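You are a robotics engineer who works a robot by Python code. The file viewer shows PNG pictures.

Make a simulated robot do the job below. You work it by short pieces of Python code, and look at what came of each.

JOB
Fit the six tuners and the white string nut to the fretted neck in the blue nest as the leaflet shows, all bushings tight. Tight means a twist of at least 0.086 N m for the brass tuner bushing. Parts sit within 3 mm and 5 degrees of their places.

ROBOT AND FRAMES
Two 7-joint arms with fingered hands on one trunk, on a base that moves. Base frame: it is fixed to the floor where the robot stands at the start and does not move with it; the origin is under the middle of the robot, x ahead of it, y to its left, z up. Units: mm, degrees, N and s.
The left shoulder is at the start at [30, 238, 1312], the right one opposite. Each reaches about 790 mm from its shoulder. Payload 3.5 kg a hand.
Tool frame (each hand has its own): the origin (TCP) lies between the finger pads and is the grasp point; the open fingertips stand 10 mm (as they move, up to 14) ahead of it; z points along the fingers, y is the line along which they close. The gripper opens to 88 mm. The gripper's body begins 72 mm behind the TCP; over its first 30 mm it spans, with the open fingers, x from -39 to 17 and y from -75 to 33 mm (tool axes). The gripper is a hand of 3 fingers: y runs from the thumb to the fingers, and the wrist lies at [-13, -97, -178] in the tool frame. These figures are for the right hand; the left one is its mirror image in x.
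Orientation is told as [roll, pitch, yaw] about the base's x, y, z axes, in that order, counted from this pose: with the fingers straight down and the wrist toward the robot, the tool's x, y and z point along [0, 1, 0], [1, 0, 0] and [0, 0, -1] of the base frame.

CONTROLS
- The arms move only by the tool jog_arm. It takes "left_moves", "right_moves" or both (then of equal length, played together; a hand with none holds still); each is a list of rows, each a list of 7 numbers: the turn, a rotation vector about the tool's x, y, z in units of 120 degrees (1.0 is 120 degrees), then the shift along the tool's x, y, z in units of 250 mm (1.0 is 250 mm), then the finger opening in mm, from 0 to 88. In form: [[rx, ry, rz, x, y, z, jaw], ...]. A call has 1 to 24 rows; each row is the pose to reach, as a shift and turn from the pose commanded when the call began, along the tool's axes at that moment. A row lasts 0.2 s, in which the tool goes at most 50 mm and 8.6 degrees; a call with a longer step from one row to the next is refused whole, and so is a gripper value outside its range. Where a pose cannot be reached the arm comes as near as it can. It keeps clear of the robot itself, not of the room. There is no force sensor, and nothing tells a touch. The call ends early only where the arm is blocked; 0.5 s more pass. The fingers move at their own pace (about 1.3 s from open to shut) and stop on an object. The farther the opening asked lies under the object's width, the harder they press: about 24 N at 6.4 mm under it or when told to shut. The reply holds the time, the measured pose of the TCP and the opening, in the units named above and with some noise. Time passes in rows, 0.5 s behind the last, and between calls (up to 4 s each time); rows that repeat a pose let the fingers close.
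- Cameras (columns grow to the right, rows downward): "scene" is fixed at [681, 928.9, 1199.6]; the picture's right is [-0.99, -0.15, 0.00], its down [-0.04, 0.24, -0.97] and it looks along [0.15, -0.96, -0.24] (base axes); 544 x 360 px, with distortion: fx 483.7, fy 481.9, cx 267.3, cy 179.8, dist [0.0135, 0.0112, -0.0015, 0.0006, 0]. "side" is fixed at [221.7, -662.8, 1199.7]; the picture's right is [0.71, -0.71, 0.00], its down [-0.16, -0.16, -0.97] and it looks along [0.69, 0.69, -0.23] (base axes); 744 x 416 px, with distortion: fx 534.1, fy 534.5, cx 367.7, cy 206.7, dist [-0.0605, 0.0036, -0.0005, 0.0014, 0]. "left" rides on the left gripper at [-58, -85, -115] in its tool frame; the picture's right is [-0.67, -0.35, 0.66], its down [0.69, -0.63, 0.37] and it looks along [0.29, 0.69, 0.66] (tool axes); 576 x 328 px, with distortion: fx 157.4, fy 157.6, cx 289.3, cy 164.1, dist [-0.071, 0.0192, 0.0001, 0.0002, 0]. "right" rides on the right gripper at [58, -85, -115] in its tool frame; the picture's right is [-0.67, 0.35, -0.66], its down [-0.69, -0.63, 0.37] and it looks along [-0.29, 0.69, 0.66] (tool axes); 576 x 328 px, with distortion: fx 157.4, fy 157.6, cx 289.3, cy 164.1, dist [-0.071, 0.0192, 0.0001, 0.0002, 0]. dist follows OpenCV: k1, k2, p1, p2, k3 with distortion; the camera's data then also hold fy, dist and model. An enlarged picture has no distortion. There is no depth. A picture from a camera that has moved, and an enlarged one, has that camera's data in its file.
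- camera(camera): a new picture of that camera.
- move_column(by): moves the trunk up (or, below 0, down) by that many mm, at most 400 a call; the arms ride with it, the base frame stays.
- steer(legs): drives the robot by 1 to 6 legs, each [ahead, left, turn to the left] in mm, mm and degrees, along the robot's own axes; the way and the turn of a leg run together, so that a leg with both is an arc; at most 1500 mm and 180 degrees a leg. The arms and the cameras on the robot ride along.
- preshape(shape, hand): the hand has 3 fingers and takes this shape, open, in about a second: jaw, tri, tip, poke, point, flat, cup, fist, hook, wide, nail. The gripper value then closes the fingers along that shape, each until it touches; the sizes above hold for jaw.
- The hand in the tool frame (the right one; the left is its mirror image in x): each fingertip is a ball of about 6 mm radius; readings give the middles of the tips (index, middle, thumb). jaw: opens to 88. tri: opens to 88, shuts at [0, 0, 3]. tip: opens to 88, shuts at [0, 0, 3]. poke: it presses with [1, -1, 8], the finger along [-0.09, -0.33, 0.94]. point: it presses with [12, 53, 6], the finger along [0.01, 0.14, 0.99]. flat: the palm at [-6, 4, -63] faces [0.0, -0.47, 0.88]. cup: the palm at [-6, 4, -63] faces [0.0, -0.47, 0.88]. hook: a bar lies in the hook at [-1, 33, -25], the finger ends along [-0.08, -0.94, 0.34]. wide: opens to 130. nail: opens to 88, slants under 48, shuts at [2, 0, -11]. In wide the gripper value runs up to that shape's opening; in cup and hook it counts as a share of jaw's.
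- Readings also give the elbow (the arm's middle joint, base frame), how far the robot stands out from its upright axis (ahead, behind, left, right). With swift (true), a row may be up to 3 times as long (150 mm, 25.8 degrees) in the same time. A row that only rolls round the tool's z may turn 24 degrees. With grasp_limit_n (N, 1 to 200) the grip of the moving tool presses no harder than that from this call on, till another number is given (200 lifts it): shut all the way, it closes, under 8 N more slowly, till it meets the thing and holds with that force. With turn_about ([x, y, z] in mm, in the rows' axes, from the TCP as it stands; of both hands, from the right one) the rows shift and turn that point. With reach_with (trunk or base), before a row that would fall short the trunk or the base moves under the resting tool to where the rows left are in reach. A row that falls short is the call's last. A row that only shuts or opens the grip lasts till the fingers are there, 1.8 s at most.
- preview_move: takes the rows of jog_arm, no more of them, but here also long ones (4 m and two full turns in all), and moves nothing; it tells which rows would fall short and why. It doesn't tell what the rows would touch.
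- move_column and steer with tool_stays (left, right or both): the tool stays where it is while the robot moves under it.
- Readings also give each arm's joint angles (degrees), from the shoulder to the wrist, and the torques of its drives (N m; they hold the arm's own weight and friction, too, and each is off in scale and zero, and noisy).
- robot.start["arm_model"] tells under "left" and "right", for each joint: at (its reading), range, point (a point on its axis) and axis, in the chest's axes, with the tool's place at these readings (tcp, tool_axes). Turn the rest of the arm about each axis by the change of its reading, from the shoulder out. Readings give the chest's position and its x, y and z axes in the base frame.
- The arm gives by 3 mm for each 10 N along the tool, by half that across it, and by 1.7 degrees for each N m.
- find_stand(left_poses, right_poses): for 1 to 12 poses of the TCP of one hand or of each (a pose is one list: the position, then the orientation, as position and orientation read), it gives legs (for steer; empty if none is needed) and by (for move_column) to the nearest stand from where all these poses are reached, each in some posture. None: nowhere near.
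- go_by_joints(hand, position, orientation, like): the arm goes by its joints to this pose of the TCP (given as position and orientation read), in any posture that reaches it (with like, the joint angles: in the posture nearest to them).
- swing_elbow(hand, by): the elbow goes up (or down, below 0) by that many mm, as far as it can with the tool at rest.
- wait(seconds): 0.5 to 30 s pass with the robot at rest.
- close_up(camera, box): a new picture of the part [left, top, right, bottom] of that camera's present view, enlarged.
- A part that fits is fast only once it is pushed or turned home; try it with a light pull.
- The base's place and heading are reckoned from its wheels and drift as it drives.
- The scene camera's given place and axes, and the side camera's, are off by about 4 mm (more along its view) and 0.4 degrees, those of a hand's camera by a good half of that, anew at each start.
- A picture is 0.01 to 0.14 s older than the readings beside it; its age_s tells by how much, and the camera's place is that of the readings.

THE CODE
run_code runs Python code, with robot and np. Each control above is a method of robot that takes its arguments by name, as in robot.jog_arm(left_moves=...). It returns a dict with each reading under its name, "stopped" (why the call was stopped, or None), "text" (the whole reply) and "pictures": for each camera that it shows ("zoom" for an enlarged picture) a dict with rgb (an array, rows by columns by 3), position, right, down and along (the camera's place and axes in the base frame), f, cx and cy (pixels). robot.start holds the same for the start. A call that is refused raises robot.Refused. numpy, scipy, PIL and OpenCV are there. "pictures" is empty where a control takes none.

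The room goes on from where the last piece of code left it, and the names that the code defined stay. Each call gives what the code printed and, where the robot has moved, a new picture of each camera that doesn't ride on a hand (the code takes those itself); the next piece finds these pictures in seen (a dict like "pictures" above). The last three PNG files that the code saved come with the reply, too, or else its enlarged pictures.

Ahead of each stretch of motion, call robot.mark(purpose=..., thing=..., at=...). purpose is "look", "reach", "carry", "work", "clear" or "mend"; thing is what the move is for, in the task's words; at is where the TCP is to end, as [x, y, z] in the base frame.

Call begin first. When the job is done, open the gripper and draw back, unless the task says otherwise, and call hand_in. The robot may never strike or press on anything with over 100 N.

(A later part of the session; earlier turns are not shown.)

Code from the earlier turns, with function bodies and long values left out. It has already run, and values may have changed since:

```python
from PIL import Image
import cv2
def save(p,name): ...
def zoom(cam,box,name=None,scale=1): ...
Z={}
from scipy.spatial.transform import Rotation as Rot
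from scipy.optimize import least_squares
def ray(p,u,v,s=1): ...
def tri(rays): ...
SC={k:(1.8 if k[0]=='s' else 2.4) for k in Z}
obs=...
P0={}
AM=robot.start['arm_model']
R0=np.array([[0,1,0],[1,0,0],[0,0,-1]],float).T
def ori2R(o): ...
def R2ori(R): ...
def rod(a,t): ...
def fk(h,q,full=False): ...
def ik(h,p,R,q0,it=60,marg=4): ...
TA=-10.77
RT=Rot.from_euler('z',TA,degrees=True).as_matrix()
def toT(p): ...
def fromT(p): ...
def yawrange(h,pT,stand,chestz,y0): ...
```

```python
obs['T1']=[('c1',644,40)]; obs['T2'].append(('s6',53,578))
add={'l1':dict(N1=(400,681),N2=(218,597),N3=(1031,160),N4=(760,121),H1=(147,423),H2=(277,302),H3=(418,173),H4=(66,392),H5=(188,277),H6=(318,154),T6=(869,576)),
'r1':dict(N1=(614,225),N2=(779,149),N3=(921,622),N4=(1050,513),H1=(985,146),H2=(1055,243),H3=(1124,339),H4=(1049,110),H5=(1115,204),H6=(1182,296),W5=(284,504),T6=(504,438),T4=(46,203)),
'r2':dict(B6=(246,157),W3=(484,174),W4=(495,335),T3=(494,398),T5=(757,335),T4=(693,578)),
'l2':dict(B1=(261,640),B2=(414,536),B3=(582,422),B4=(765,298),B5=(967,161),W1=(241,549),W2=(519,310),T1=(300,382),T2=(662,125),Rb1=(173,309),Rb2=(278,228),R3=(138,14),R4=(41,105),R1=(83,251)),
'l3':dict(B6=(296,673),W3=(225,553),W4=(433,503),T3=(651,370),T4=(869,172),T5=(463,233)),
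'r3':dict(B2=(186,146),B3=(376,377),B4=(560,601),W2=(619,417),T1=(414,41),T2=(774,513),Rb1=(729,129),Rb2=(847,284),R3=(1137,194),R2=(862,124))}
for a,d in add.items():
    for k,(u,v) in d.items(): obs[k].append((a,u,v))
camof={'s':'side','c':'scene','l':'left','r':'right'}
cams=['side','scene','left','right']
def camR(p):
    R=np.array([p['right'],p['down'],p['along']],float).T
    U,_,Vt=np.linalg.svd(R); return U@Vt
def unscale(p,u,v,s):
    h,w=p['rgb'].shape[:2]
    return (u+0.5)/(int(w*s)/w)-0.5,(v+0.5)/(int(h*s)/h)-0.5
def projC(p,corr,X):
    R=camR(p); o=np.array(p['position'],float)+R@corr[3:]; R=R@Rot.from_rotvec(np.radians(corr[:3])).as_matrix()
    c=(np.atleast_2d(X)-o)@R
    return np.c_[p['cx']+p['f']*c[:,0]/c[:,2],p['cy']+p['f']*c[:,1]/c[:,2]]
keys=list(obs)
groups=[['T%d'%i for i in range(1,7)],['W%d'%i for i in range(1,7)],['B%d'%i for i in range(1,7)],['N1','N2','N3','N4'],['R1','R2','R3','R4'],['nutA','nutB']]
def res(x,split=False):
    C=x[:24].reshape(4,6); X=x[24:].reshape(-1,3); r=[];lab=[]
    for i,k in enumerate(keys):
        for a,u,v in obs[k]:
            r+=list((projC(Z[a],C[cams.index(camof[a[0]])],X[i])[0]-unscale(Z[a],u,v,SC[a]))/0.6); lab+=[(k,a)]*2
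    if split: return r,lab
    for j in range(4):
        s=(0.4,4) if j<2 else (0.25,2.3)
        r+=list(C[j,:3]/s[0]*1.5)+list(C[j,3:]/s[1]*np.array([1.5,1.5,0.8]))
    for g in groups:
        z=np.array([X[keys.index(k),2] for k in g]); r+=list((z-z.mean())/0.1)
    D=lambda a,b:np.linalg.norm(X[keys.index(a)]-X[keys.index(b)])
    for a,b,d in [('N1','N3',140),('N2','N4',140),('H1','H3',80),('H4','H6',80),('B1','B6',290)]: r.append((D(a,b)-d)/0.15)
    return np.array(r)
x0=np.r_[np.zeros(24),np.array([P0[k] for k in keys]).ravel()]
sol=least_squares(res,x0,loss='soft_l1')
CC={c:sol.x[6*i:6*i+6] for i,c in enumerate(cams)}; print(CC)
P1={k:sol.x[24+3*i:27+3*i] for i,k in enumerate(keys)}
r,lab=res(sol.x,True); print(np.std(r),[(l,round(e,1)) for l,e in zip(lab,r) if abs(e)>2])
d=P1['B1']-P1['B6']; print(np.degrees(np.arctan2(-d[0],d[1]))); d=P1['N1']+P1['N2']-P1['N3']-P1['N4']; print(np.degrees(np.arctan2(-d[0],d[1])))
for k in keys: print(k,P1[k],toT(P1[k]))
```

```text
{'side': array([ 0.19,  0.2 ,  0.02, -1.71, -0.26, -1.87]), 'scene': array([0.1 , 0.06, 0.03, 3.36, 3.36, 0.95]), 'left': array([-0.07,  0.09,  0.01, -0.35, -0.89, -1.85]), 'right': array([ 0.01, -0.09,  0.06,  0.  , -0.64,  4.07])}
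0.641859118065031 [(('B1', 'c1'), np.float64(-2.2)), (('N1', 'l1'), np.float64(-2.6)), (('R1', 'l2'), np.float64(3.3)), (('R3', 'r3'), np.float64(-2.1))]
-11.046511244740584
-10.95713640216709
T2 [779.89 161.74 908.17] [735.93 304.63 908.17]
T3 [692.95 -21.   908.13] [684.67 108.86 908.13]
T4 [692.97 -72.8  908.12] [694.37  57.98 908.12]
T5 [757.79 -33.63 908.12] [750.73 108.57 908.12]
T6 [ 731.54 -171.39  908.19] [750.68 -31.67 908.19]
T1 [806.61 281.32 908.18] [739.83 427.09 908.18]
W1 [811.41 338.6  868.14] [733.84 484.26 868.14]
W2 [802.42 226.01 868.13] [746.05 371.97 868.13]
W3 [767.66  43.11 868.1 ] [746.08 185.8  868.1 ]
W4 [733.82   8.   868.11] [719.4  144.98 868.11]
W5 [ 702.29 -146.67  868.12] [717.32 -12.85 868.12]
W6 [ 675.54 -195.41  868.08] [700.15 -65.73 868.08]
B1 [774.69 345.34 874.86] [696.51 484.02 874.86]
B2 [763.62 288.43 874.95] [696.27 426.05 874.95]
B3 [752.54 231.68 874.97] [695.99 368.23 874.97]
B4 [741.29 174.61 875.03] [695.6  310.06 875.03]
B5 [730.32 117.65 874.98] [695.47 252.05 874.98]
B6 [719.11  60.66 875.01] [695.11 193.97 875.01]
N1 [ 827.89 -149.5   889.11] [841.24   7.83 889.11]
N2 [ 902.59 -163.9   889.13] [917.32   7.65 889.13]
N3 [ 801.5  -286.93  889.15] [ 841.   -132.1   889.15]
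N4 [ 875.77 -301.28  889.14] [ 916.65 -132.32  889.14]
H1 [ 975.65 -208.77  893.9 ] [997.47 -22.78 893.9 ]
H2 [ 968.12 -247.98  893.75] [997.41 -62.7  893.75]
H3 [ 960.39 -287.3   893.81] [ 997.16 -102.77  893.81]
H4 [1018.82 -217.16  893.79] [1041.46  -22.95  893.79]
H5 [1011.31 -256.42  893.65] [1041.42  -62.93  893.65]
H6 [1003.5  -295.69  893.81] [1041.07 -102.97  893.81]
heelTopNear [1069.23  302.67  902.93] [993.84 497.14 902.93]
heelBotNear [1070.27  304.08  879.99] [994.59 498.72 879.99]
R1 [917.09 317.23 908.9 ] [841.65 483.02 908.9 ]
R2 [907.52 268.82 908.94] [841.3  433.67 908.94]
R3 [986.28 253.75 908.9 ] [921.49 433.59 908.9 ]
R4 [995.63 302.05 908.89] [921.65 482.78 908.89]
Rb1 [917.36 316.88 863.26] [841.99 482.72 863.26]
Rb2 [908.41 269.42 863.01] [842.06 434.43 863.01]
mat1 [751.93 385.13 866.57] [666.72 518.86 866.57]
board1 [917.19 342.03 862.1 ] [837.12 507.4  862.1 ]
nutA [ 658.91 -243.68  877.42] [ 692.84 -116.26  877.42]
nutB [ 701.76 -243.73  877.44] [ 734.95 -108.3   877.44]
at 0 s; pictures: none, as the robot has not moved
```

```python
TA=-11.0; RT=Rot.from_euler('z',TA,degrees=True).as_matrix()
PT={k:toT(v) for k,v in P1.items()}
class View:
    def __init__(s,p,R,o): s.p=p; s.rgb=np.asarray(p['rgb']); s.R=R; s.o=o; s.f=p['f']; s.cx=p['cx']; s.cy=p['cy']
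    def proj(s,X):
        c=(np.atleast_2d(X)-s.o)@s.R
        return np.c_[s.cx+s.f*c[:,0]/c[:,2],s.cy+s.f*c[:,1]/c[:,2]]
    def ray(s,u,v,sc=1):
        u,v=unscale(s.p,u,v,sc); d=s.R@np.array([(u-s.cx)/s.f,(v-s.cy)/s.f,1]); return s.o,d/np.linalg.norm(d)
    def onz(s,u,v,z,sc=1):
        o,d=s.ray(u,v,sc); return o+d*(z-o[2])/d[2]
    def zat(s,u,v,xy,sc=1):
        o,d=s.ray(u,v,sc); t=((np.array(xy[:2])-o[:2])@d[:2])/(d[:2]@d[:2]); return (o+t*d)
def mkview0(p,cam):
    c=CC[cam]; R=camR(p); o=np.array(p['position'],float)+R@c[3:]; R=R@Rot.from_rotvec(np.radians(c[:3])).as_matrix()
    return View(p,RT.T@R,RT.T@o)
V={k:mkview0(Z[k],camof[k[0]]) for k in Z}
for k in ['N1','N2','N3','N4','H1','H3','H4','H6','R1','R3']: print(k,PT[k])
pk=[[(236,228),(360,194),(454,235),(328,272)],[(415,318),(545,279),(644,324),(513,365)],[(611,414),(742,372),(850,421)],[(460,167),(580,134),(674,175),(554,210)],[(645,251),(765,215),(867,258),(746,296)],[(845,340),(967,302),(1078,350),(955,390)]]
for q in pk: print([V['s4'].onz(u,v,889.13,1.8)[:2] for u,v in q])
c=V['s4'].onz(742,372,889.13,1.8); print('floor',V['s4'].zat(742,399,c,1.8))
print('l1',[V['l1'].onz(u,v,889.13,2.2)[:2] for u,v in [(401,581),(483,514),(550,537),(466,606),(602,271),(688,196),(766,210),(685,287)]])
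# tuner T6 heights
v=V['s3'];T=PT['T6']
for nm,(u,w) in dict(top=(513,35),coneTop=(513,197),coneBot=(513,210),bodyTop=(513,240)).items(): print(nm,v.zat(u,w,T,1.8))
print('post d',np.linalg.norm(v.zat(491,120,T,1.8)-v.zat(536,120,T,1.8)),'collar',np.linalg.norm(v.zat(478,225,T,1.8)-v.zat(547,225,T,1.8)))
print('body',[v.onz(u,w,866.6,1.8) for u,w in [(403,320),(484,368),(623,327)]])
W=PT['W6'];print('washer',np.linalg.norm(v.zat(272,508,W,1.8)-v.zat(409,508,W,1.8)),np.linalg.norm(v.zat(303,508,W,1.8)-v.zat(378,508,W,1.8)))
print('nut',[v.onz(u,w,866.6,1.8) for u,w in [(512,694),(543,706),(783,580)]])
v=V['s5'];H=PT['H3'];print('hole',np.linalg.norm(v.zat(774,447,H,1.8)-v.zat(847,447,H,1.8)))
c=v.onz(848,512,893.8,1.8);print('head',c,v.zat(843,608,c,1.8),[v.onz(u,w,893.8,1.8)[:2] for u,w in [(175,206),(219,266),(1016,518),(1214,422),(530,186),(352,162)]])
v=V['c1'];B=PT['B1'];print('hex',[v.onz(u,w,874.5,2.4)[:2]-B[:2] for u,w in [(754,585),(782,552),(849,546),(889,571),(865,606),(799,613)]],'bore',np.linalg.norm(v.zat(788,578,B,2.4)-v.zat(854,578,B,2.4)))
pg=V['c1'].onz(285,547,866.6,2.4); print('peg',pg,V['c1'].zat(285,452,pg,2.4),np.linalg.norm(v.zat(230,520,pg,2.4)-v.zat(340,520,pg,2.4)))
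for a,b in [(('s1',1276,453),('c2',645,139)),(('s1',1122,360),('c2',513,277)),(('s1',980,275),('c2',362,433)),(('s1',735,128),('c1',488,240))]:
    print('peg',tri([V[k].ray(u,w,SC[k]) for k,u,w in (a,b)]))
```

```text
N1 [841.2   11.21 889.11]
N2 [917.28  11.34 889.13]
N3 [ 841.53 -128.72  889.15]
N4 [ 917.17 -128.64  889.14]
H1 [997.56 -18.77 893.9 ]
H3 [997.57 -98.77 893.81]
H4 [1041.54  -18.77  893.79]
H6 [1041.48  -98.79  893.81]
R1 [839.71 486.39 908.9 ]
R3 [919.74 437.28 908.9 ]
[array([845.46,  -8.35]), array([869.47,  -8.21]), array([870.2 , -28.35]), array([845.64, -28.89])]
[array([844.75, -48.78]), array([869.78, -48.35]), array([870.05, -68.47]), array([844.92, -69.  ])]
[array([844.63, -88.9 ]), array([869.47, -88.49]), array([ 869.78, -108.68])]
[array([889.29,  -8.22]), array([913.92,  -8.04]), array([913.81, -28.76]), array([889.1 , -29.21])]
[array([889.1 , -48.58]), array([913.62, -48.16]), array([913.93, -68.57]), array([889.22, -69.1 ])]
[array([889.37, -88.41]), array([913.72, -88.29]), array([ 913.71, -109.1 ]), array([ 889.25, -109.28])]
floor [869.58 -88.61 885.15]
l1 [array([869.81,  -8.62]), array([869.35, -28.99]), array([845.94, -29.17]), array([845.85,  -8.9 ]), array([913.64, -88.69]), array([ 913.81, -109.32]), array([ 889.16, -109.35]), array([886.68, -89.24])]
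top [750.81 -28.66 908.28]
coneTop [750.9  -28.72 884.94]
coneBot [750.91 -28.73 883.06]
bodyTop [750.92 -28.74 878.7 ]
post d 6.04710048750725 collar 9.31422446117659
body [array([739.1, -19.7, 866.6]), array([739.81, -37.95, 866.6 ]), array([762.56, -38.18, 866.6 ])]
washer 17.2285274408923 9.432824477280423
nut [array([ 692.86, -111.3 ,  866.6 ]), array([ 694.25, -115.66,  866.6 ]), array([ 736.66, -106.94,  866.6 ])]
hole 10.405198936965308
head [ 981.28 -118.86  893.8 ] [ 981.47 -119.12  879.01] [array([998.55,  34.12]), array([982.86,   8.32]), array([ 999.47, -133.91]), array([1056.27, -126.04]), array([1056.05,    7.99]), array([1040.56,   33.98])]
hex [array([6.41, 3.97]), array([ 6.13, -3.97]), array([-0.4 , -7.75]), array([-6.49, -3.95]), array([-6.63,  4.21]), array([-0.4 ,  8.06])] bore 7.255793070187012
peg [759.58 487.11 866.6 ] [759.32 486.98 878.42] 12.448029677018486
peg (array([759.36, 196.74, 878.16]), [np.float64(0.17429337062935624), np.float64(0.1742933706294457)])
peg (array([759.33, 254.55, 878.22]), [np.float64(0.0365486095130515), np.float64(0.03654860951352072)])
peg (array([759.3 , 312.9 , 878.31]), [np.float64(0.04067857088416235), np.float64(0.04067857088416117)])
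peg (array([759.62, 428.64, 878.25]), [np.float64(0.02422827202592198), np.float64(0.024228272026213128)])
at 0 s; pictures: none, as the robot has not moved
```

```python
Z['l4']=zoom('left',[290,170,400,232],'a.png',2)
Z['r4']=zoom('right',[60,50,240,160],'b.png',2)
Z['l5']=zoom('left',[466,255,576,328],'c.png',2)
for k in ('l4','r4','l5'): SC[k]=2; V[k]=mkview0(Z[k],camof[k[0]])
```

```text
at 0 s; pictures: a.png, b.png, c.png
```

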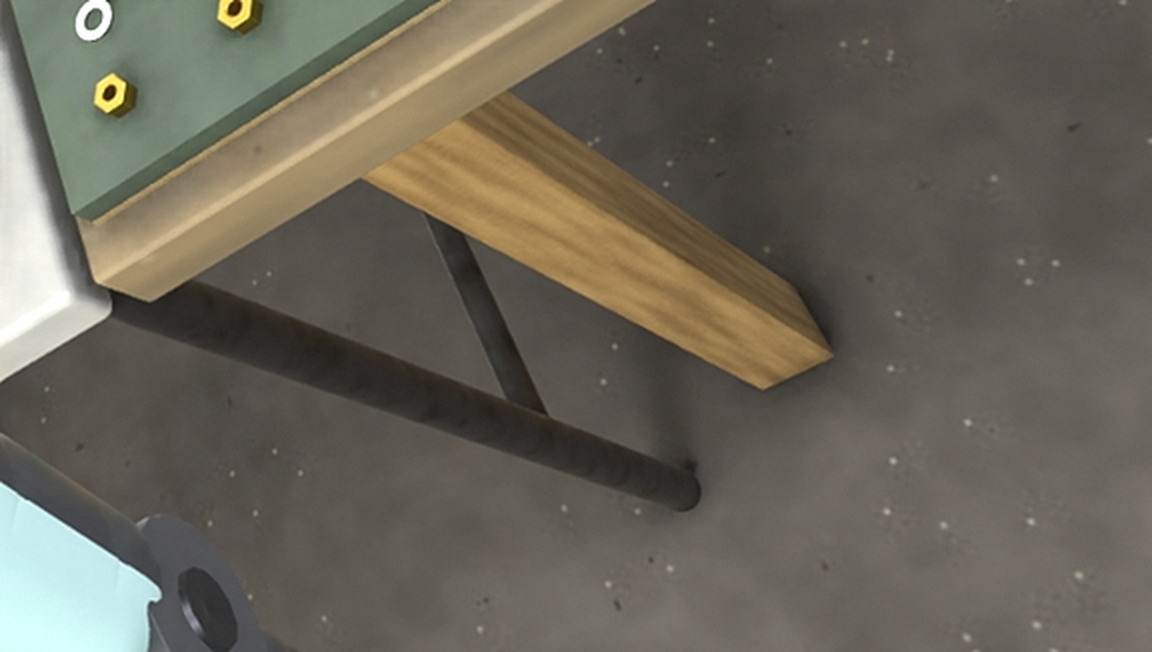

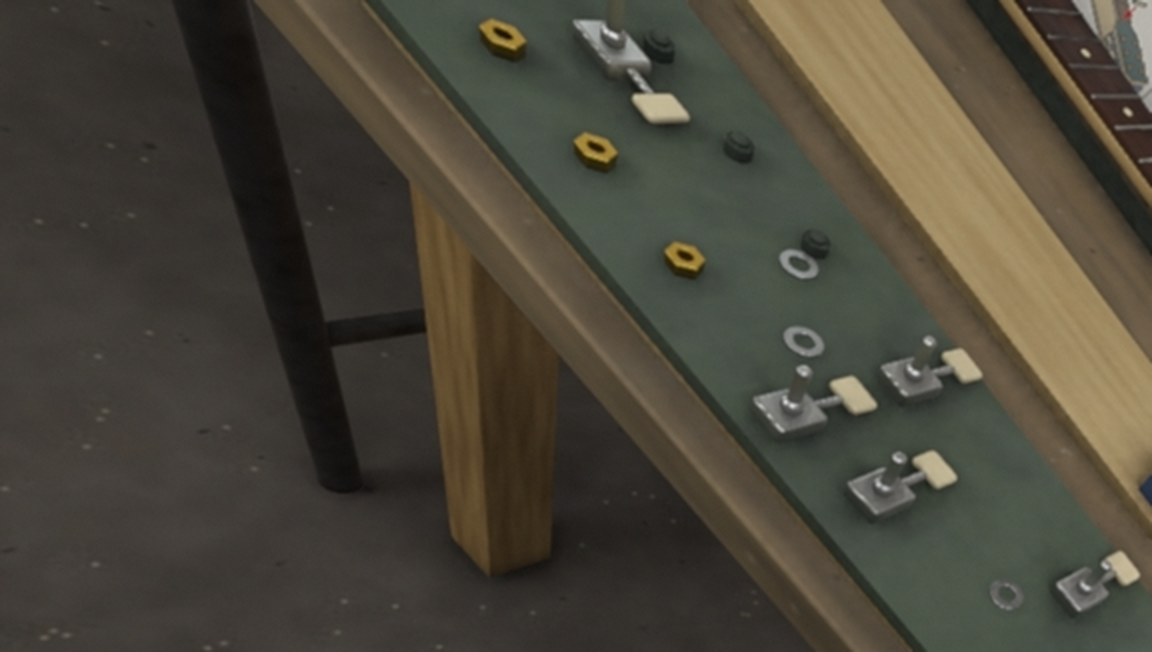

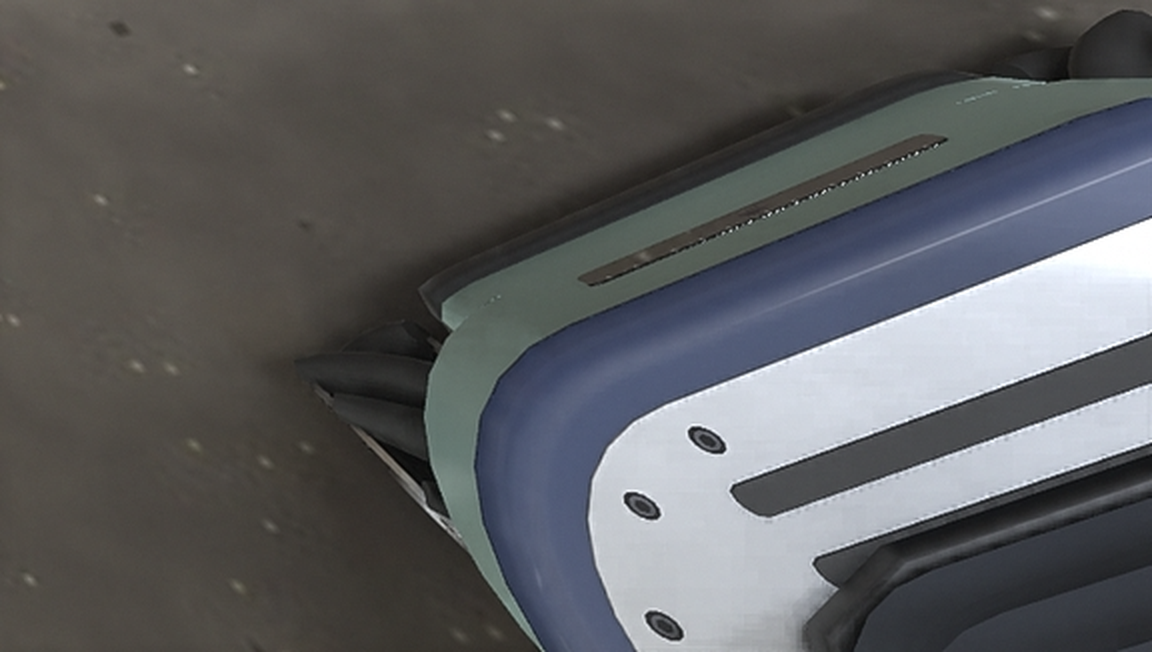

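```python
print([V['l4'].onz(u,v,0,2) for u,v in [(833,354),(763,389),(685,492)]],V['r4'].onz(491,576,0,2))
print('table edge',V['l4'].onz(97,283,851,2),V['l4'].onz(540,22,851,2))
for z in (50,100,200): print(z,[fromT(V['l5'].onz(u,v,z,2)) for u,v in [(295,362),(440,272),(680,168),(920,72),(1120,12)]])
print('leaflet',tri([V0.ray(u,v) for V0,u,v in [(mkview0(robot.start['pictures']['side'],'side'),546,126),(mkview0(robot.start['pictures']['scene'],'scene'),114,96)]]))
```

```text
[array([756.93, 451.65,   0.  ]), array([755.66, 508.89,   0.  ]), array([712.29, 598.03,   0.  ])] [756.43 456.26   0.  ]
table edge [644.45 529.36 851.  ] [640.65 344.24 851.  ]
50 [array([217.09, 186.67,  50.  ]), array([225.82, 101.05,  50.  ]), array([226.06, -13.98,  50.  ]), array([ 224.05, -115.36,   50.  ]), array([ 217.18, -185.39,   50.  ])]
100 [array([225.38, 186.07, 100.  ]), array([233.76, 103.87, 100.  ]), array([233.99,  -6.57, 100.  ]), array([ 232.06, -103.91,  100.  ]), array([ 225.47, -171.15,  100.  ])]
200 [array([241.95, 184.89, 200.  ]), array([249.63, 109.51, 200.  ]), array([249.85,   8.25, 200.  ]), array([248.08, -81.01, 200.  ]), array([ 242.03, -142.66,  200.  ])]
leaflet (array([1222.46,   69.33, 1116.27]), [np.float64(0.07932085390693613), np.float64(0.07932085390714767)])
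at 0 s; pictures: none, as the robot has not moved
```

```python
robot.mark(purpose='reach',thing='tuners on the bench',at=[907,-156,1180])
r=robot.steer(legs=[[438,221,-10.9]])
print(r['text'])
LAST=r
```

```text
time: 3.4
left_position: [1007.5, 313.9, 1188.0]
left_orientation: [0.1, 0.2, -10.9]
left_opening: 87.6
left_shape: jaw
left_fingertips: [[-5.1, 49.0, 2.0], [8.5, 50.1, 3.0], [0.0, -50.2, 1.5]]
left_joint angles: [48.2, 4.1, 15.0, 109.7, 73.0, -164.8, 72.0]
left_joint torques: [14.14, 2.63, -0.53, 3.14, 0.27, 0.05, -0.06]
left_elbow: [764.2, 360.2, 1119.3]
right_position: [915.5, -146.6, 1178.6]
right_orientation: [-0.1, 0.3, -10.8]
right_opening: 87.8
right_shape: jaw
right_fingertips: [[4.9, 49.5, 2.0], [-8.5, 50.1, 2.9], [0.2, -49.8, 1.1]]
right_joint angles: [44.3, 33.5, -7.1, 110.6, 86.5, -140.4, 83.2]
right_joint torques: [10.97, 6.35, 3.81, 1.01, -0.19, -0.17, -0.01]
right_elbow: [638.0, -228.8, 1153.2]
trunk travel left (down, up): [-380.0, 75.0]
robot x, y, heading: [455.3, 182.4, -10.9]
stands out: [576.0, 264.0, 303.0, 444.0]
chest position: [441.7, 187.2, 1305.3]
chest axes: [[0.9818, -0.1887, -0.02], [0.1888, 0.982, -0.0002], [0.0197, -0.0036, 0.9998]]
at 3 s; pictures: scene, side
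```

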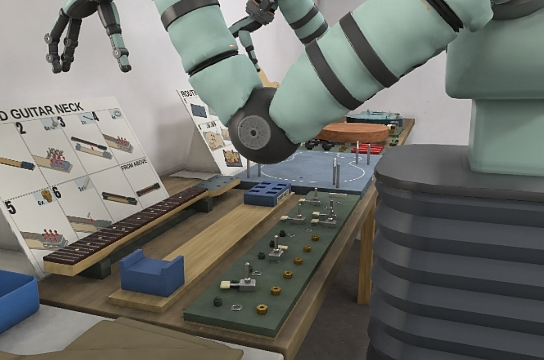

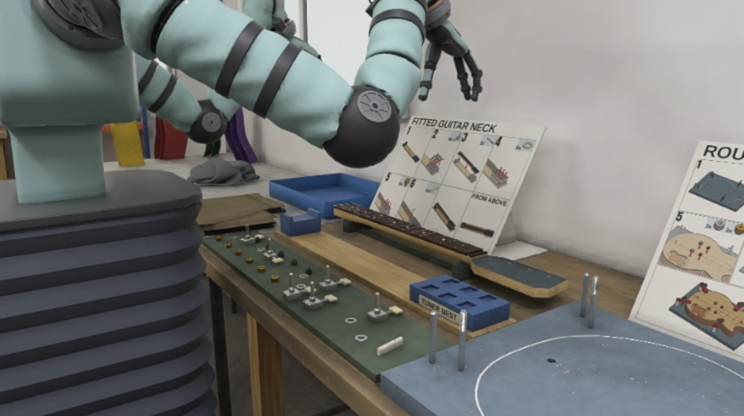

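```python
INTR={'scene':(483.7,481.9,267.3,179.8,[0.0135,0.0112,-0.0015,0.0006,0],544,360),'side':(534.1,534.5,367.7,206.7,[-0.0605,0.0036,-0.0005,0.0014,0],744,416),
'left':(157.4,157.6,289.3,164.1,[-0.071,0.0192,0.0001,0.0002,0],576,328),'right':(157.4,157.6,289.3,164.1,[-0.071,0.0192,0.0001,0.0002,0],576,328)}
REG=np.zeros(6)  # odometry->T correction: rotvec(deg) about PIV, shift
PIV=np.array([800.,100,900])
def regR(reg=None):
    reg=REG if reg is None else reg
    return Rot.from_rotvec(np.radians(reg[:3])).as_matrix()
def o2T(p,reg=None):
    reg=REG if reg is None else reg
    return regR(reg)@(RT.T@np.array(p,float)-PIV)+PIV+reg[3:]
def T2o(p): return RT@(regR().T@(np.array(p,float)-PIV-REG[3:])+PIV)
def mkview(p,cam,reg=None,cc=None):
    if cam in('side','scene'): v=mkview0(p,cam); v.cam=cam; return v
    c=CC[cam] if cc is None else cc
    R=camR(p); o=np.array(p['position'],float)+R@c[3:]; R=R@Rot.from_rotvec(np.radians(c[:3])).as_matrix()
    v=View(p,regR(reg)@RT.T@R,o2T(o,reg)); v.cam=cam; return v
def rawpx(v,cam,X):
    fx,fy,cx,cy,d,w,h=INTR[cam]; c=(np.atleast_2d(X)-v.o)@v.R
    return cv2.projectPoints(c.reshape(-1,1,3),np.zeros(3),np.zeros(3),np.array([[fx,0,cx],[0,fy,cy],[0,0,1]]),np.array(d,float))[0].reshape(-1,2)
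FIX={c:mkview(robot.start['pictures'][c],c) for c in('side','scene')}
def full(cam): return mkview(robot.camera(camera=cam)['pictures'][cam],cam)
def shot(cam,X,rad=20,base=None):
    v=FIX[cam] if cam in FIX else (base or full(cam))
    w,h=INTR[cam][5:]
    X=np.atleast_2d(np.array(X,float)); pts=np.vstack([X+rad*d for d in np.r_[np.eye(3),-np.eye(3)]])
    px=rawpx(v,cam,pts); lo=px.min(0); hi=px.max(0); c=(lo+hi)/2
    bw=max(hi[0]-lo[0],(hi[1]-lo[1])*w/h,w/6); bw=min(bw,w); bh=bw*h/w
    x0=np.clip(c[0]-bw/2,0,w-bw); y0=np.clip(c[1]-bh/2,0,h-bh)
    return mkview(zoom(cam,[int(round(x0)),int(round(y0)),int(round(x0+bw)),int(round(y0+bh))]),cam)
def circ(c,r,n=32):
    t=np.linspace(0,2*np.pi,n+1); return np.array(c)+np.c_[r*np.cos(t),r*np.sin(t),0*t]
def rect(c,a,b): return np.array(c)+np.array([[-a,-b,0],[a,-b,0],[a,b,0],[-a,b,0],[-a,-b,0]])/2
POCK={(i,j):np.array([(857.4,901.45)[i],-18.7-40*j,889.13]) for i in(0,1) for j in range(3)}
NEST=[rect(c,24.6,20.6) for c in POCK.values()]+[rect([879.3,-58.7,889.13],76,140)]
def draw(v,curves=(),sc=2,col=(255,0,0),crop=None):
    im=cv2.resize(v.rgb,None,fx=sc,fy=sc,interpolation=cv2.INTER_CUBIC)
    for c in curves:
        px=(v.proj(c)+0.5)*sc-0.5
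        if np.abs(px).max()>1e5: continue
        cv2.polylines(im,[np.round(px*16).astype(np.int32)],False,col,1,cv2.LINE_AA,4)
    return im
def out(name,*ims,cols=None):
    cols=cols or len(ims); rows=[ims[i:i+cols] for i in range(0,len(ims),cols)]
    H=max(i.shape[0] for i in ims); W=max(i.shape[1] for i in ims)
    A=np.zeros((H*len(rows),W*cols,3),np.uint8)
    for a,rw in enumerate(rows):
        for b,i in enumerate(rw): A[a*H:a*H+i.shape[0],b*W:b*W+i.shape[1]]=i
    Image.fromarray(A).save(name)
WASH=lambda ks:[circ(PT[k],r) for k in ks for r in(8.6,4.7)]
allW=['W%d'%i for i in range(1,7)]
fr=full('right'); fl=full('left')
out('a.png',draw(fr,sc=1),draw(fl,sc=1))
vr=shot('right',list(POCK.values()),25,fr); vr2=shot('right',[PT['W5'],PT['W6']],20,fr)
out('b.png',draw(vr,NEST)); out('c.png',draw(vr2,WASH(allW)))
```

```text
at 3 s; pictures: a.png, b.png, c.png
```

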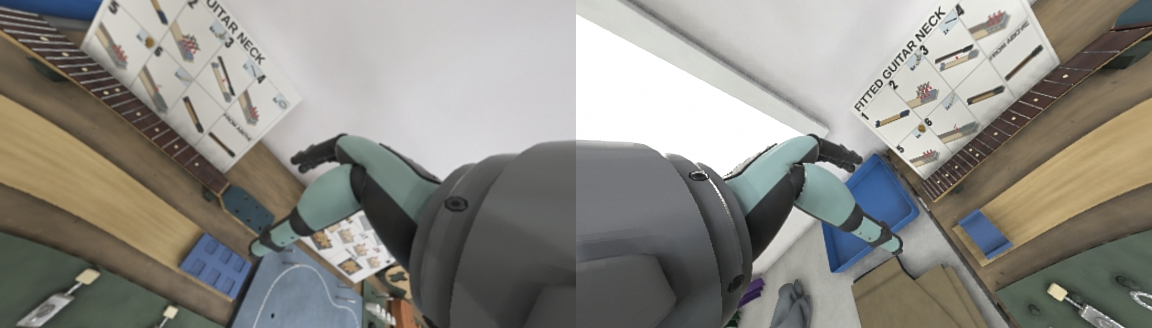

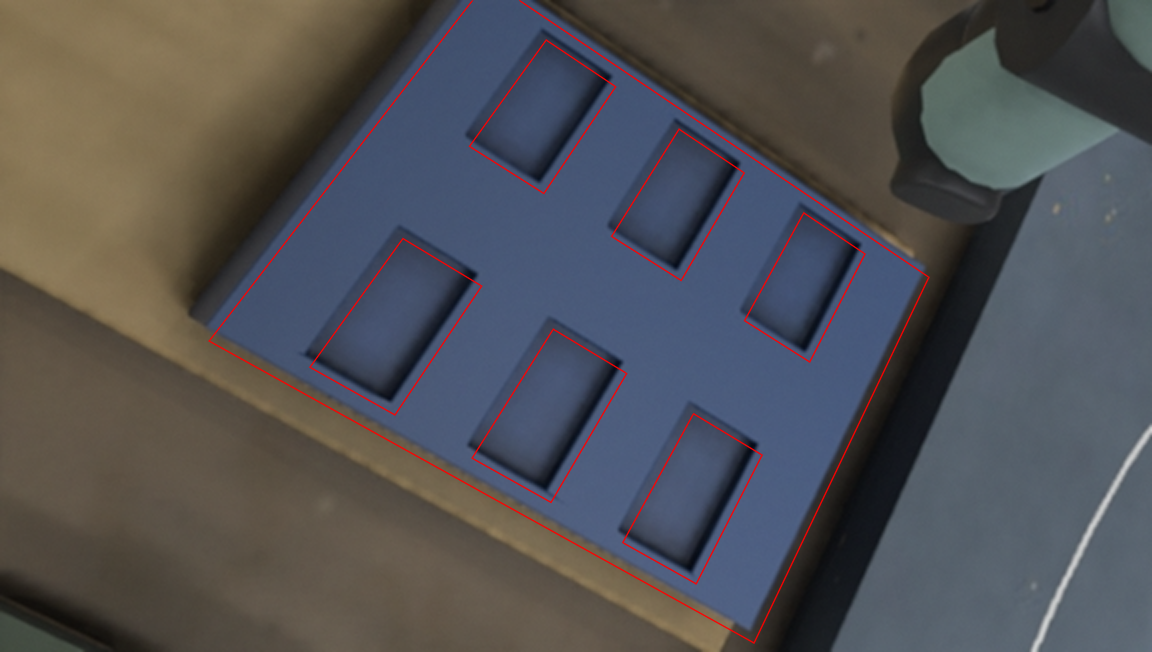

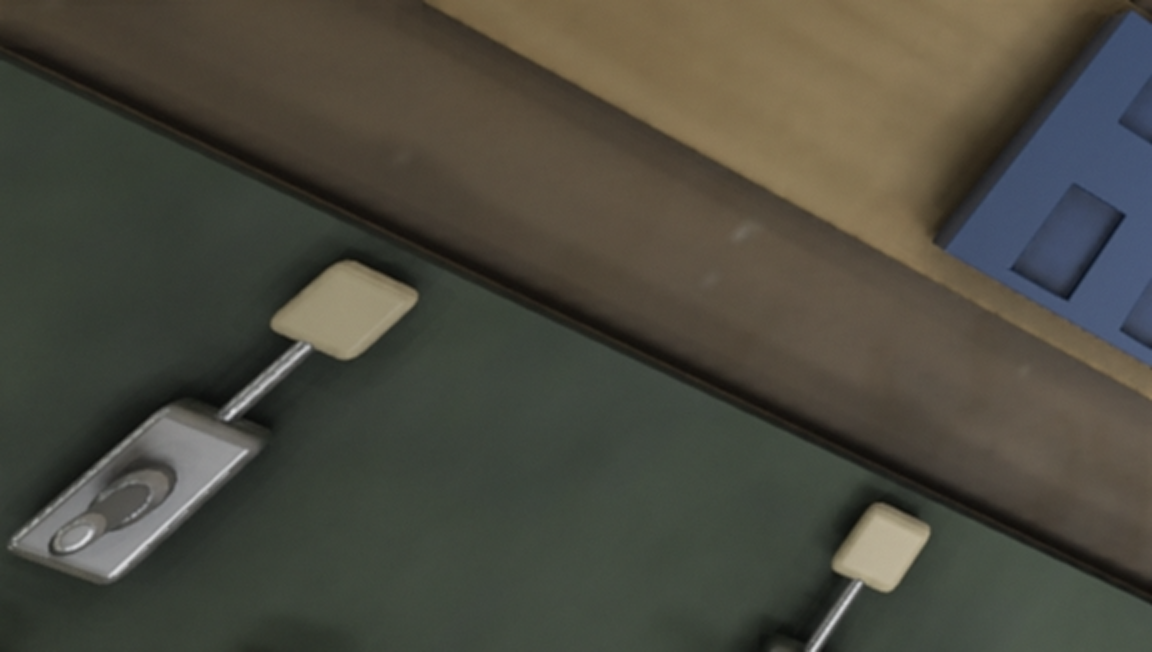

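```python
from scipy.ndimage import map_coordinates, gaussian_filter
def rbox(c,size,r):
    s=np.array(size)/2-r; ds=[]
    for el in(0,30,60,90):
        for az in(0,30,60,90): ds.append([np.cos(np.radians(el))*np.cos(np.radians(az)),np.cos(np.radians(el))*np.sin(np.radians(az)),np.sin(np.radians(el))])
    q=s+r*np.array(ds)
    return np.vstack([q*[a,b,d] for a in(-1,1) for b in(-1,1) for d in(-1,1)])+c
def lathe(prof,n=32): return np.vstack([circ([0,0,z],r,n)[:-1] for r,z in prof])
def tunermodel(d=(32.5,8,13,18,6,2,1.5)):
    bx,bz,bl,bw,bt,br,r=d
    return [('h',rbox([0,0,6],[24,20,12],r)),('h',lathe([(4.65,12),(4.65,16.4),(3,18.2)])),('h',lathe([(3,18),(3,41),(2.2,41.9)])),
            ('h',lathe([(2,12),(2,bx-bl/2)])[:,[2,0,1]]+[0,0,bz]),('h',rbox([bx,0,bz],[bl,bw,bt],br))]
def poseR(p): return Rot.from_rotvec(np.radians([p[3],p[4],0])).as_matrix()@Rot.from_euler('z',p[5],degrees=True).as_matrix()
def place(model,p): R=poseR(p); return [(k,m@R.T+p[:3]) for k,m in model]
def outline(v,model):
    res=[]
    for k,m in model:
        if k=='h':
            idx=cv2.convexHull(v.proj(m).astype(np.float32),returnPoints=False).ravel(); res.append(np.r_[idx,idx[0]])
        else: res.append(np.arange(len(m)))
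    return res
def curves(v,model): return [m[i] for (k,m),i in zip(model,outline(v,model))]
def samples(v,model,step=3,occ=()):
    ol=outline(v,model); S=[]
    polys=[v.proj(m[i]).astype(np.float32) if k=='h' else None for (k,m),i in zip(model,ol)]
    polys+=[v.proj(c).astype(np.float32) for c in curves(v,list(occ))]
    H,W=v.rgb.shape[:2]
    for j,((k,m),idx) in enumerate(zip(model,ol)):
        px=v.proj(m[idx]); L=np.linalg.norm(np.diff(px,axis=0),axis=1); cs=np.r_[0,np.cumsum(L)]
        if cs[-1]>2e4: continue
        for s in np.arange(step/2,cs[-1],step):
            e=np.searchsorted(cs,s)-1; t=(s-cs[e])/L[e]; q=px[e]*(1-t)+px[e+1]*t
            if not(4<q[0]<W-5 and 4<q[1]<H-5): continue
            if any(p is not None and jj!=j and cv2.pointPolygonTest(p,(float(q[0]),float(q[1])),True)>-1.5 for jj,p in enumerate(polys)): continue
            d=(px[e+1]-px[e])/L[e]; S.append((j,idx[e],idx[e+1],t,-d[1],d[0]))
    return np.array(S).reshape(-1,6)
def spts(model,S):
    off=np.r_[0,np.cumsum([len(m) for k,m in model])]; M=np.vstack([m for k,m in model]); j=S[:,0].astype(int)
    return M[off[j]+S[:,1].astype(int)]*(1-S[:,3:4])+M[off[j]+S[:,2].astype(int)]*S[:,3:4]
def search(v,px,n,rng):
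    if not hasattr(v,'g'): v.g=gaussian_filter(np.sqrt(v.rgb.astype(float)+8)*16,(0.7,0.7,0))
    s=np.arange(-rng-1,rng+1.01,0.25); tg=np.c_[n[:,1],-n[:,0]]; pr=0
    for o in(-1,0,1):
        q=(px+o*tg)[:,None,:]+s[None,:,None]*n[:,None,:]
        pr=pr+np.stack([map_coordinates(v.g[...,c],[q[...,1],q[...,0]],order=1,mode='nearest') for c in range(3)],-1)/3
    g=np.linalg.norm(pr[:,4:]-pr[:,:-4],axis=2); s=s[2:-2]
    pk=np.zeros_like(g); pk[:,1:-1]=g[:,1:-1]*((g[:,1:-1]>=g[:,2:])&(g[:,1:-1]>=g[:,:-2]))
    sc=np.minimum(pk,25)**0.7*np.exp(-0.5*(s/(0.6*rng))**2); i=sc.argmax(1); gm=pk[np.arange(len(i)),i]
    return s[i],np.clip((gm-2.5)/8,0,1)
def efit(fun,x0,sig,rngs=(8,5,3,2,2),occ=None,step=3,verbose=False):
    # fun(x)-> list of (view, model); prior sigma per parameter
    x0=np.array(x0,float); x=x0.copy(); sig=np.array(sig,float); free=np.where(sig>0)[0]
    for rng in rngs:
        cur=fun(x); D=[]
        for n_,(v,m) in enumerate(cur):
            S=samples(v,m,step,occ(v) if occ else ())
            if len(S)==0: D.append(None); continue
            px=v.proj(spts(m,S)); s,w=search(v,px,S[:,4:],rng); D.append((S,(px*S[:,4:]).sum(1)+s,w))
        def rr(x): return np.concatenate([(v.proj(spts(m,d[0]))*d[0][:,4:]).sum(1)-d[1] for (v,m),d in zip(fun(x),D) if d is not None])
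        w0=np.concatenate([d[2] for d in D if d is not None])
        r=rr(x); J=np.array([(rr(x+1e-2*np.eye(len(x))[i])-r)/1e-2 for i in free]).T; dx=np.zeros(len(free))
        for it in range(8):
            e=r+J@dx; w=w0/(1+(e/max(0.6,rng*0.3))**2)/4
            Hh=J.T@(J*w[:,None])+np.diag(1/sig[free]**2); dx=-np.linalg.solve(Hh,J.T@(w*r)+(x-x0)[free]/sig[free]**2)
        x[free]+=dx
    sd=np.zeros(len(x)); sd[free]=np.sqrt(np.diag(np.linalg.inv(Hh))); inl=(w0*(np.abs(e)<1)).sum()/len(e)
    if verbose: print('n',len(e),'inl %.2f'%inl,'sd',sd)
    efit.inl=inl; efit.sd=sd
    return x
TV={'T1':['c1','l2','r3'],'T2':['s1','c2','l2'],'T3':['r2','l3'],'T4':['s2','r2','l3'],'T5':['s2','c3','r2','l3'],'T6':['s3','c3','r1']}
bt={'T1':V['c1'].onz(374,283,877.6,2.4),'T2':V['l2'].onz(825,103,877.6,2.2),'T3':V['r2'].onz(598,447,877.6,2.2),'T4':V['s2'].onz(659,398,877.6,1.8),'T5':V['s2'].onz(811,219,877.6,1.8),'T6':V['s3'].onz(707,203,877.6,1.8)}
TP={}
for k in TV:
    d=bt[k]-PT[k]; TP[k]=np.r_[PT[k][:2],866.6,0,0,np.degrees(np.arctan2(d[1],d[0]))]; print(k,TP[k],np.hypot(*d[:2]))
def fun(x): return [(V[a],place(tunermodel(x[:7]),np.r_[x[7+4*i:10+4*i],0,0,x[10+4*i]])) for i,k in enumerate(TV) for a in TV[k]]
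x=efit(fun,np.r_[32.5,8,13,18,6,2,1.5,np.concatenate([TP[k][[0,1,2,5]] for k in TV])],[2]*5+[.5,.5]+[.5,.5,.3,3]*6,rngs=(4,3,2,2),verbose=True)
print(x[:7]); print(x[7:].reshape(6,4)); TD=x[:7]; TUN=tunermodel(TD)
for i,k in enumerate(TV): TP[k]=np.r_[x[7+4*i:10+4*i],0,0,x[10+4*i]]
ov=lambda v,ms,sc=2:draw(v,[c for m in ms for c in curves(v,m)],sc)
out('a.png',ov(V['s2'],[place(TUN,TP[k]) for k in TP])); out('b.png',ov(V['l3'],[place(TUN,TP[k]) for k in TP]))
```

```text
T1 [738.11 430.06 866.6    0.     0.    22.86] 32.923189910398804
T2 [734.7  307.58 866.6    0.     0.   -92.1 ] 33.62236587842844
T3 [684.23 111.61 866.6    0.     0.    -2.19] 31.54467230080864
T4 [694.13  60.77 866.6    0.     0.    -3.72] 30.800382407584454
T5 [750.29 111.58 866.6    0.     0.    -7.72] 30.8104506271928
T6 [750.8  -28.66 866.6    0.     0.    -5.85] 30.77276378986569
n 2588 inl 0.75 sd [0.08 0.06 0.26 0.26 0.19 0.29 0.07 0.07 0.12 0.08 0.34 0.07 0.12 0.08 0.29 0.17 0.12 0.18 0.35 0.08 0.1  0.07 0.27 0.07 0.1  0.07 0.32 0.08 0.11 0.07 0.3 ]
[33.04  7.64 13.85 18.92  5.25  2.32  2.  ]
[[738.19 430.09 866.69  19.79]
 [734.79 307.83 866.76 -89.4 ]
 [684.48 111.78 866.69   0.02]
 [694.13  60.87 866.51   3.01]
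 [750.33 111.7  866.65  -0.17]
 [750.82 -28.59 866.56  -0.34]]
at 3 s; pictures: a.png, b.png
```

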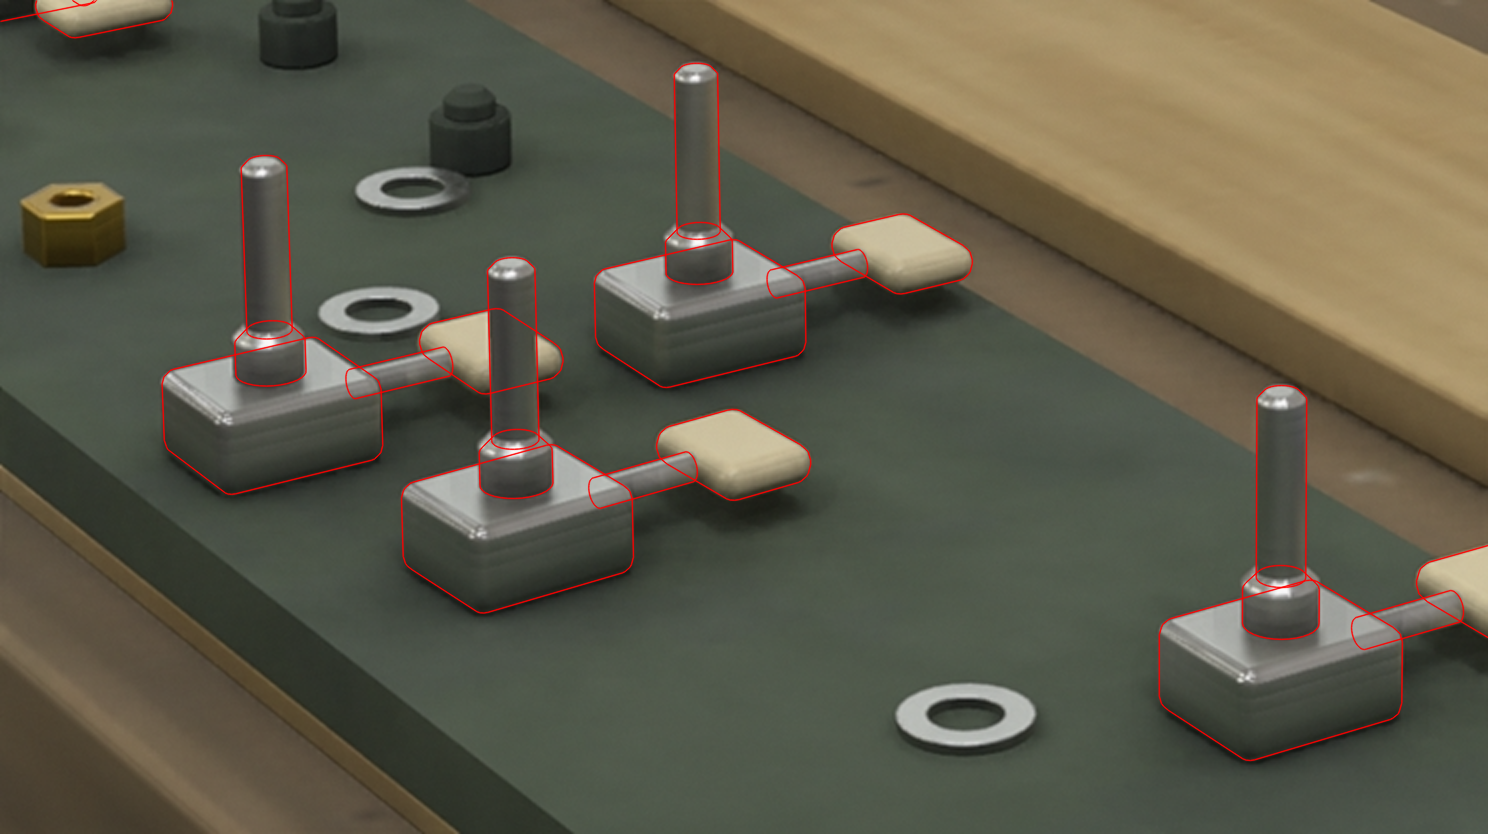

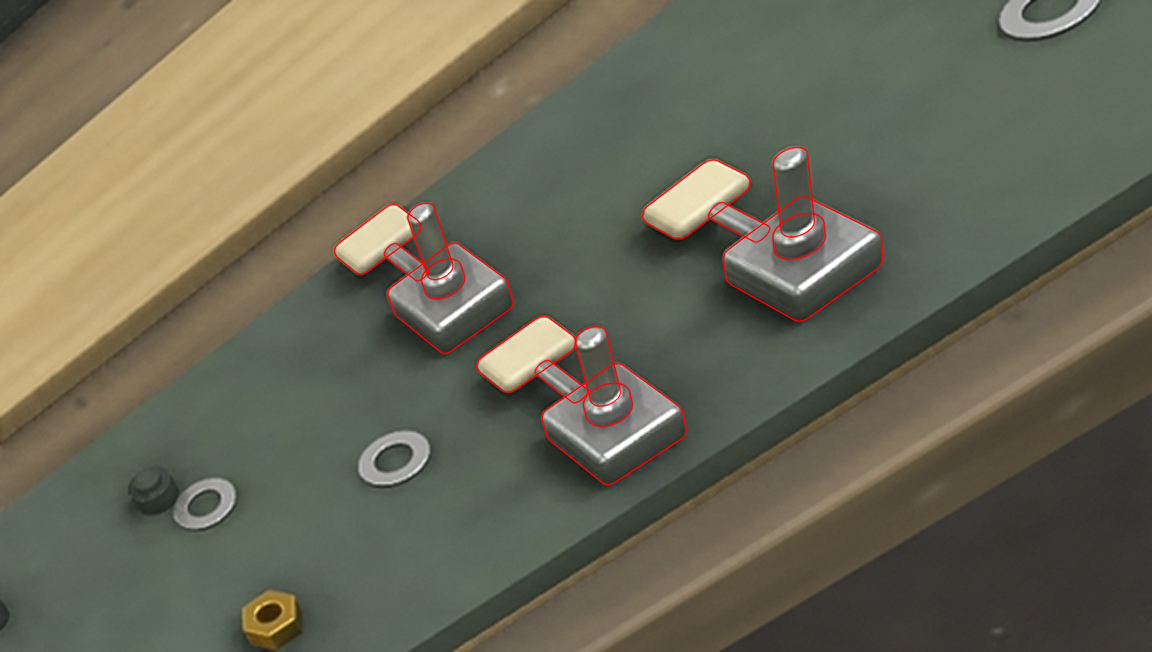

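```python
ps=[robot.camera(camera='right')['pictures']['right'] for i in range(4)]
for p in ps: print(p['position'],np.array(p['along'])*1000)
Rt=ori2R(LAST['right_orientation']); print('cam in tool',Rt.T@(ps[0]['position']-np.array(LAST['right_position'])),(Rt.T@camR(ps[0])).T*1000)
NESTM=[('l',c) for c in NEST]
def fitcam(v,model,sig=(0.3,0.3,0.3,3,3,3),rngs=(10,6,3,2,2),verbose=True,occ=None):
    # rigid correction of the world model as seen in this view
    c=np.vstack([m for k,m in model]).mean(0)
    def f(x):
        R=Rot.from_rotvec(np.radians(x[:3])).as_matrix(); return [(v,[(k,(m-c)@R.T+c+x[3:]) for k,m in model])]
    x=efit(f,np.zeros(6),sig,rngs,verbose=verbose,occ=occ); return x,c
x,c=fitcam(vr,NESTM,sig=(0,0,0.3,3,3,0)); print(x)
for cam in ('side','scene'):
    v=shot(cam,list(POCK.values()),15); x,c=fitcam(v,NESTM,sig=(0,0,0.3,3,3,0),rngs=(3,2,2)); print(cam,x)
    x,c=fitcam(v,NESTM,sig=(0,0,0.3,0,0,3),rngs=(3,2,2)); print(cam,x)
    out(cam+'.png',draw(v,NEST))
try:
    print(robot.preview_move(right_moves=[[0,0,20/120,0,0,20/250,60]])['text'])
except Exception as e: print(e)
```

```text
[ 843.1  -72.8 1295. ] [ 626.  -409.8 -663.3]
[ 843.1  -72.8 1295. ] [ 626.  -409.8 -663.3]
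[ 843.1  -72.8 1295. ] [ 626.  -409.8 -663.3]
[ 843.1  -72.8 1295. ] [ 626.  -409.8 -663.3]
cam in tool [  58.72  -85.55 -116.06] [[-672.3   346.51 -654.17]
 [-683.59 -629.73  368.98]
 [-284.09  695.25  660.24]]
n 762 inl 0.90 sd [0.   0.   0.06 0.04 0.06 0.  ]
[ 0.    0.   -0.04  1.36  2.29  0.  ]
n 971 inl 0.97 sd [0.   0.   0.07 0.05 0.05 0.  ]
side [ 0.    0.   -0.02  0.21  0.34  0.  ]
n 972 inl 0.98 sd [0.   0.   0.07 0.   0.   0.02]
side [0.   0.   0.   0.   0.   0.17]
n 511 inl 0.89 sd [0.   0.   0.14 0.11 0.19 0.  ]
scene [ 0.    0.   -0.05  0.23 -0.5   0.  ]
n 511 inl 0.89 sd [0.   0.   0.14 0.   0.   0.05]
scene [ 0.    0.   -0.04  0.    0.    0.16]
every row is in reach
right fingertips at the last pose, as now bent (base frame): [[957.0, -168.0, 1159.0], [951.0, -180.0, 1158.0], [870.0, -121.0, 1160.0]]
at 3 s; pictures: scene, side, side.png, scene.png
```

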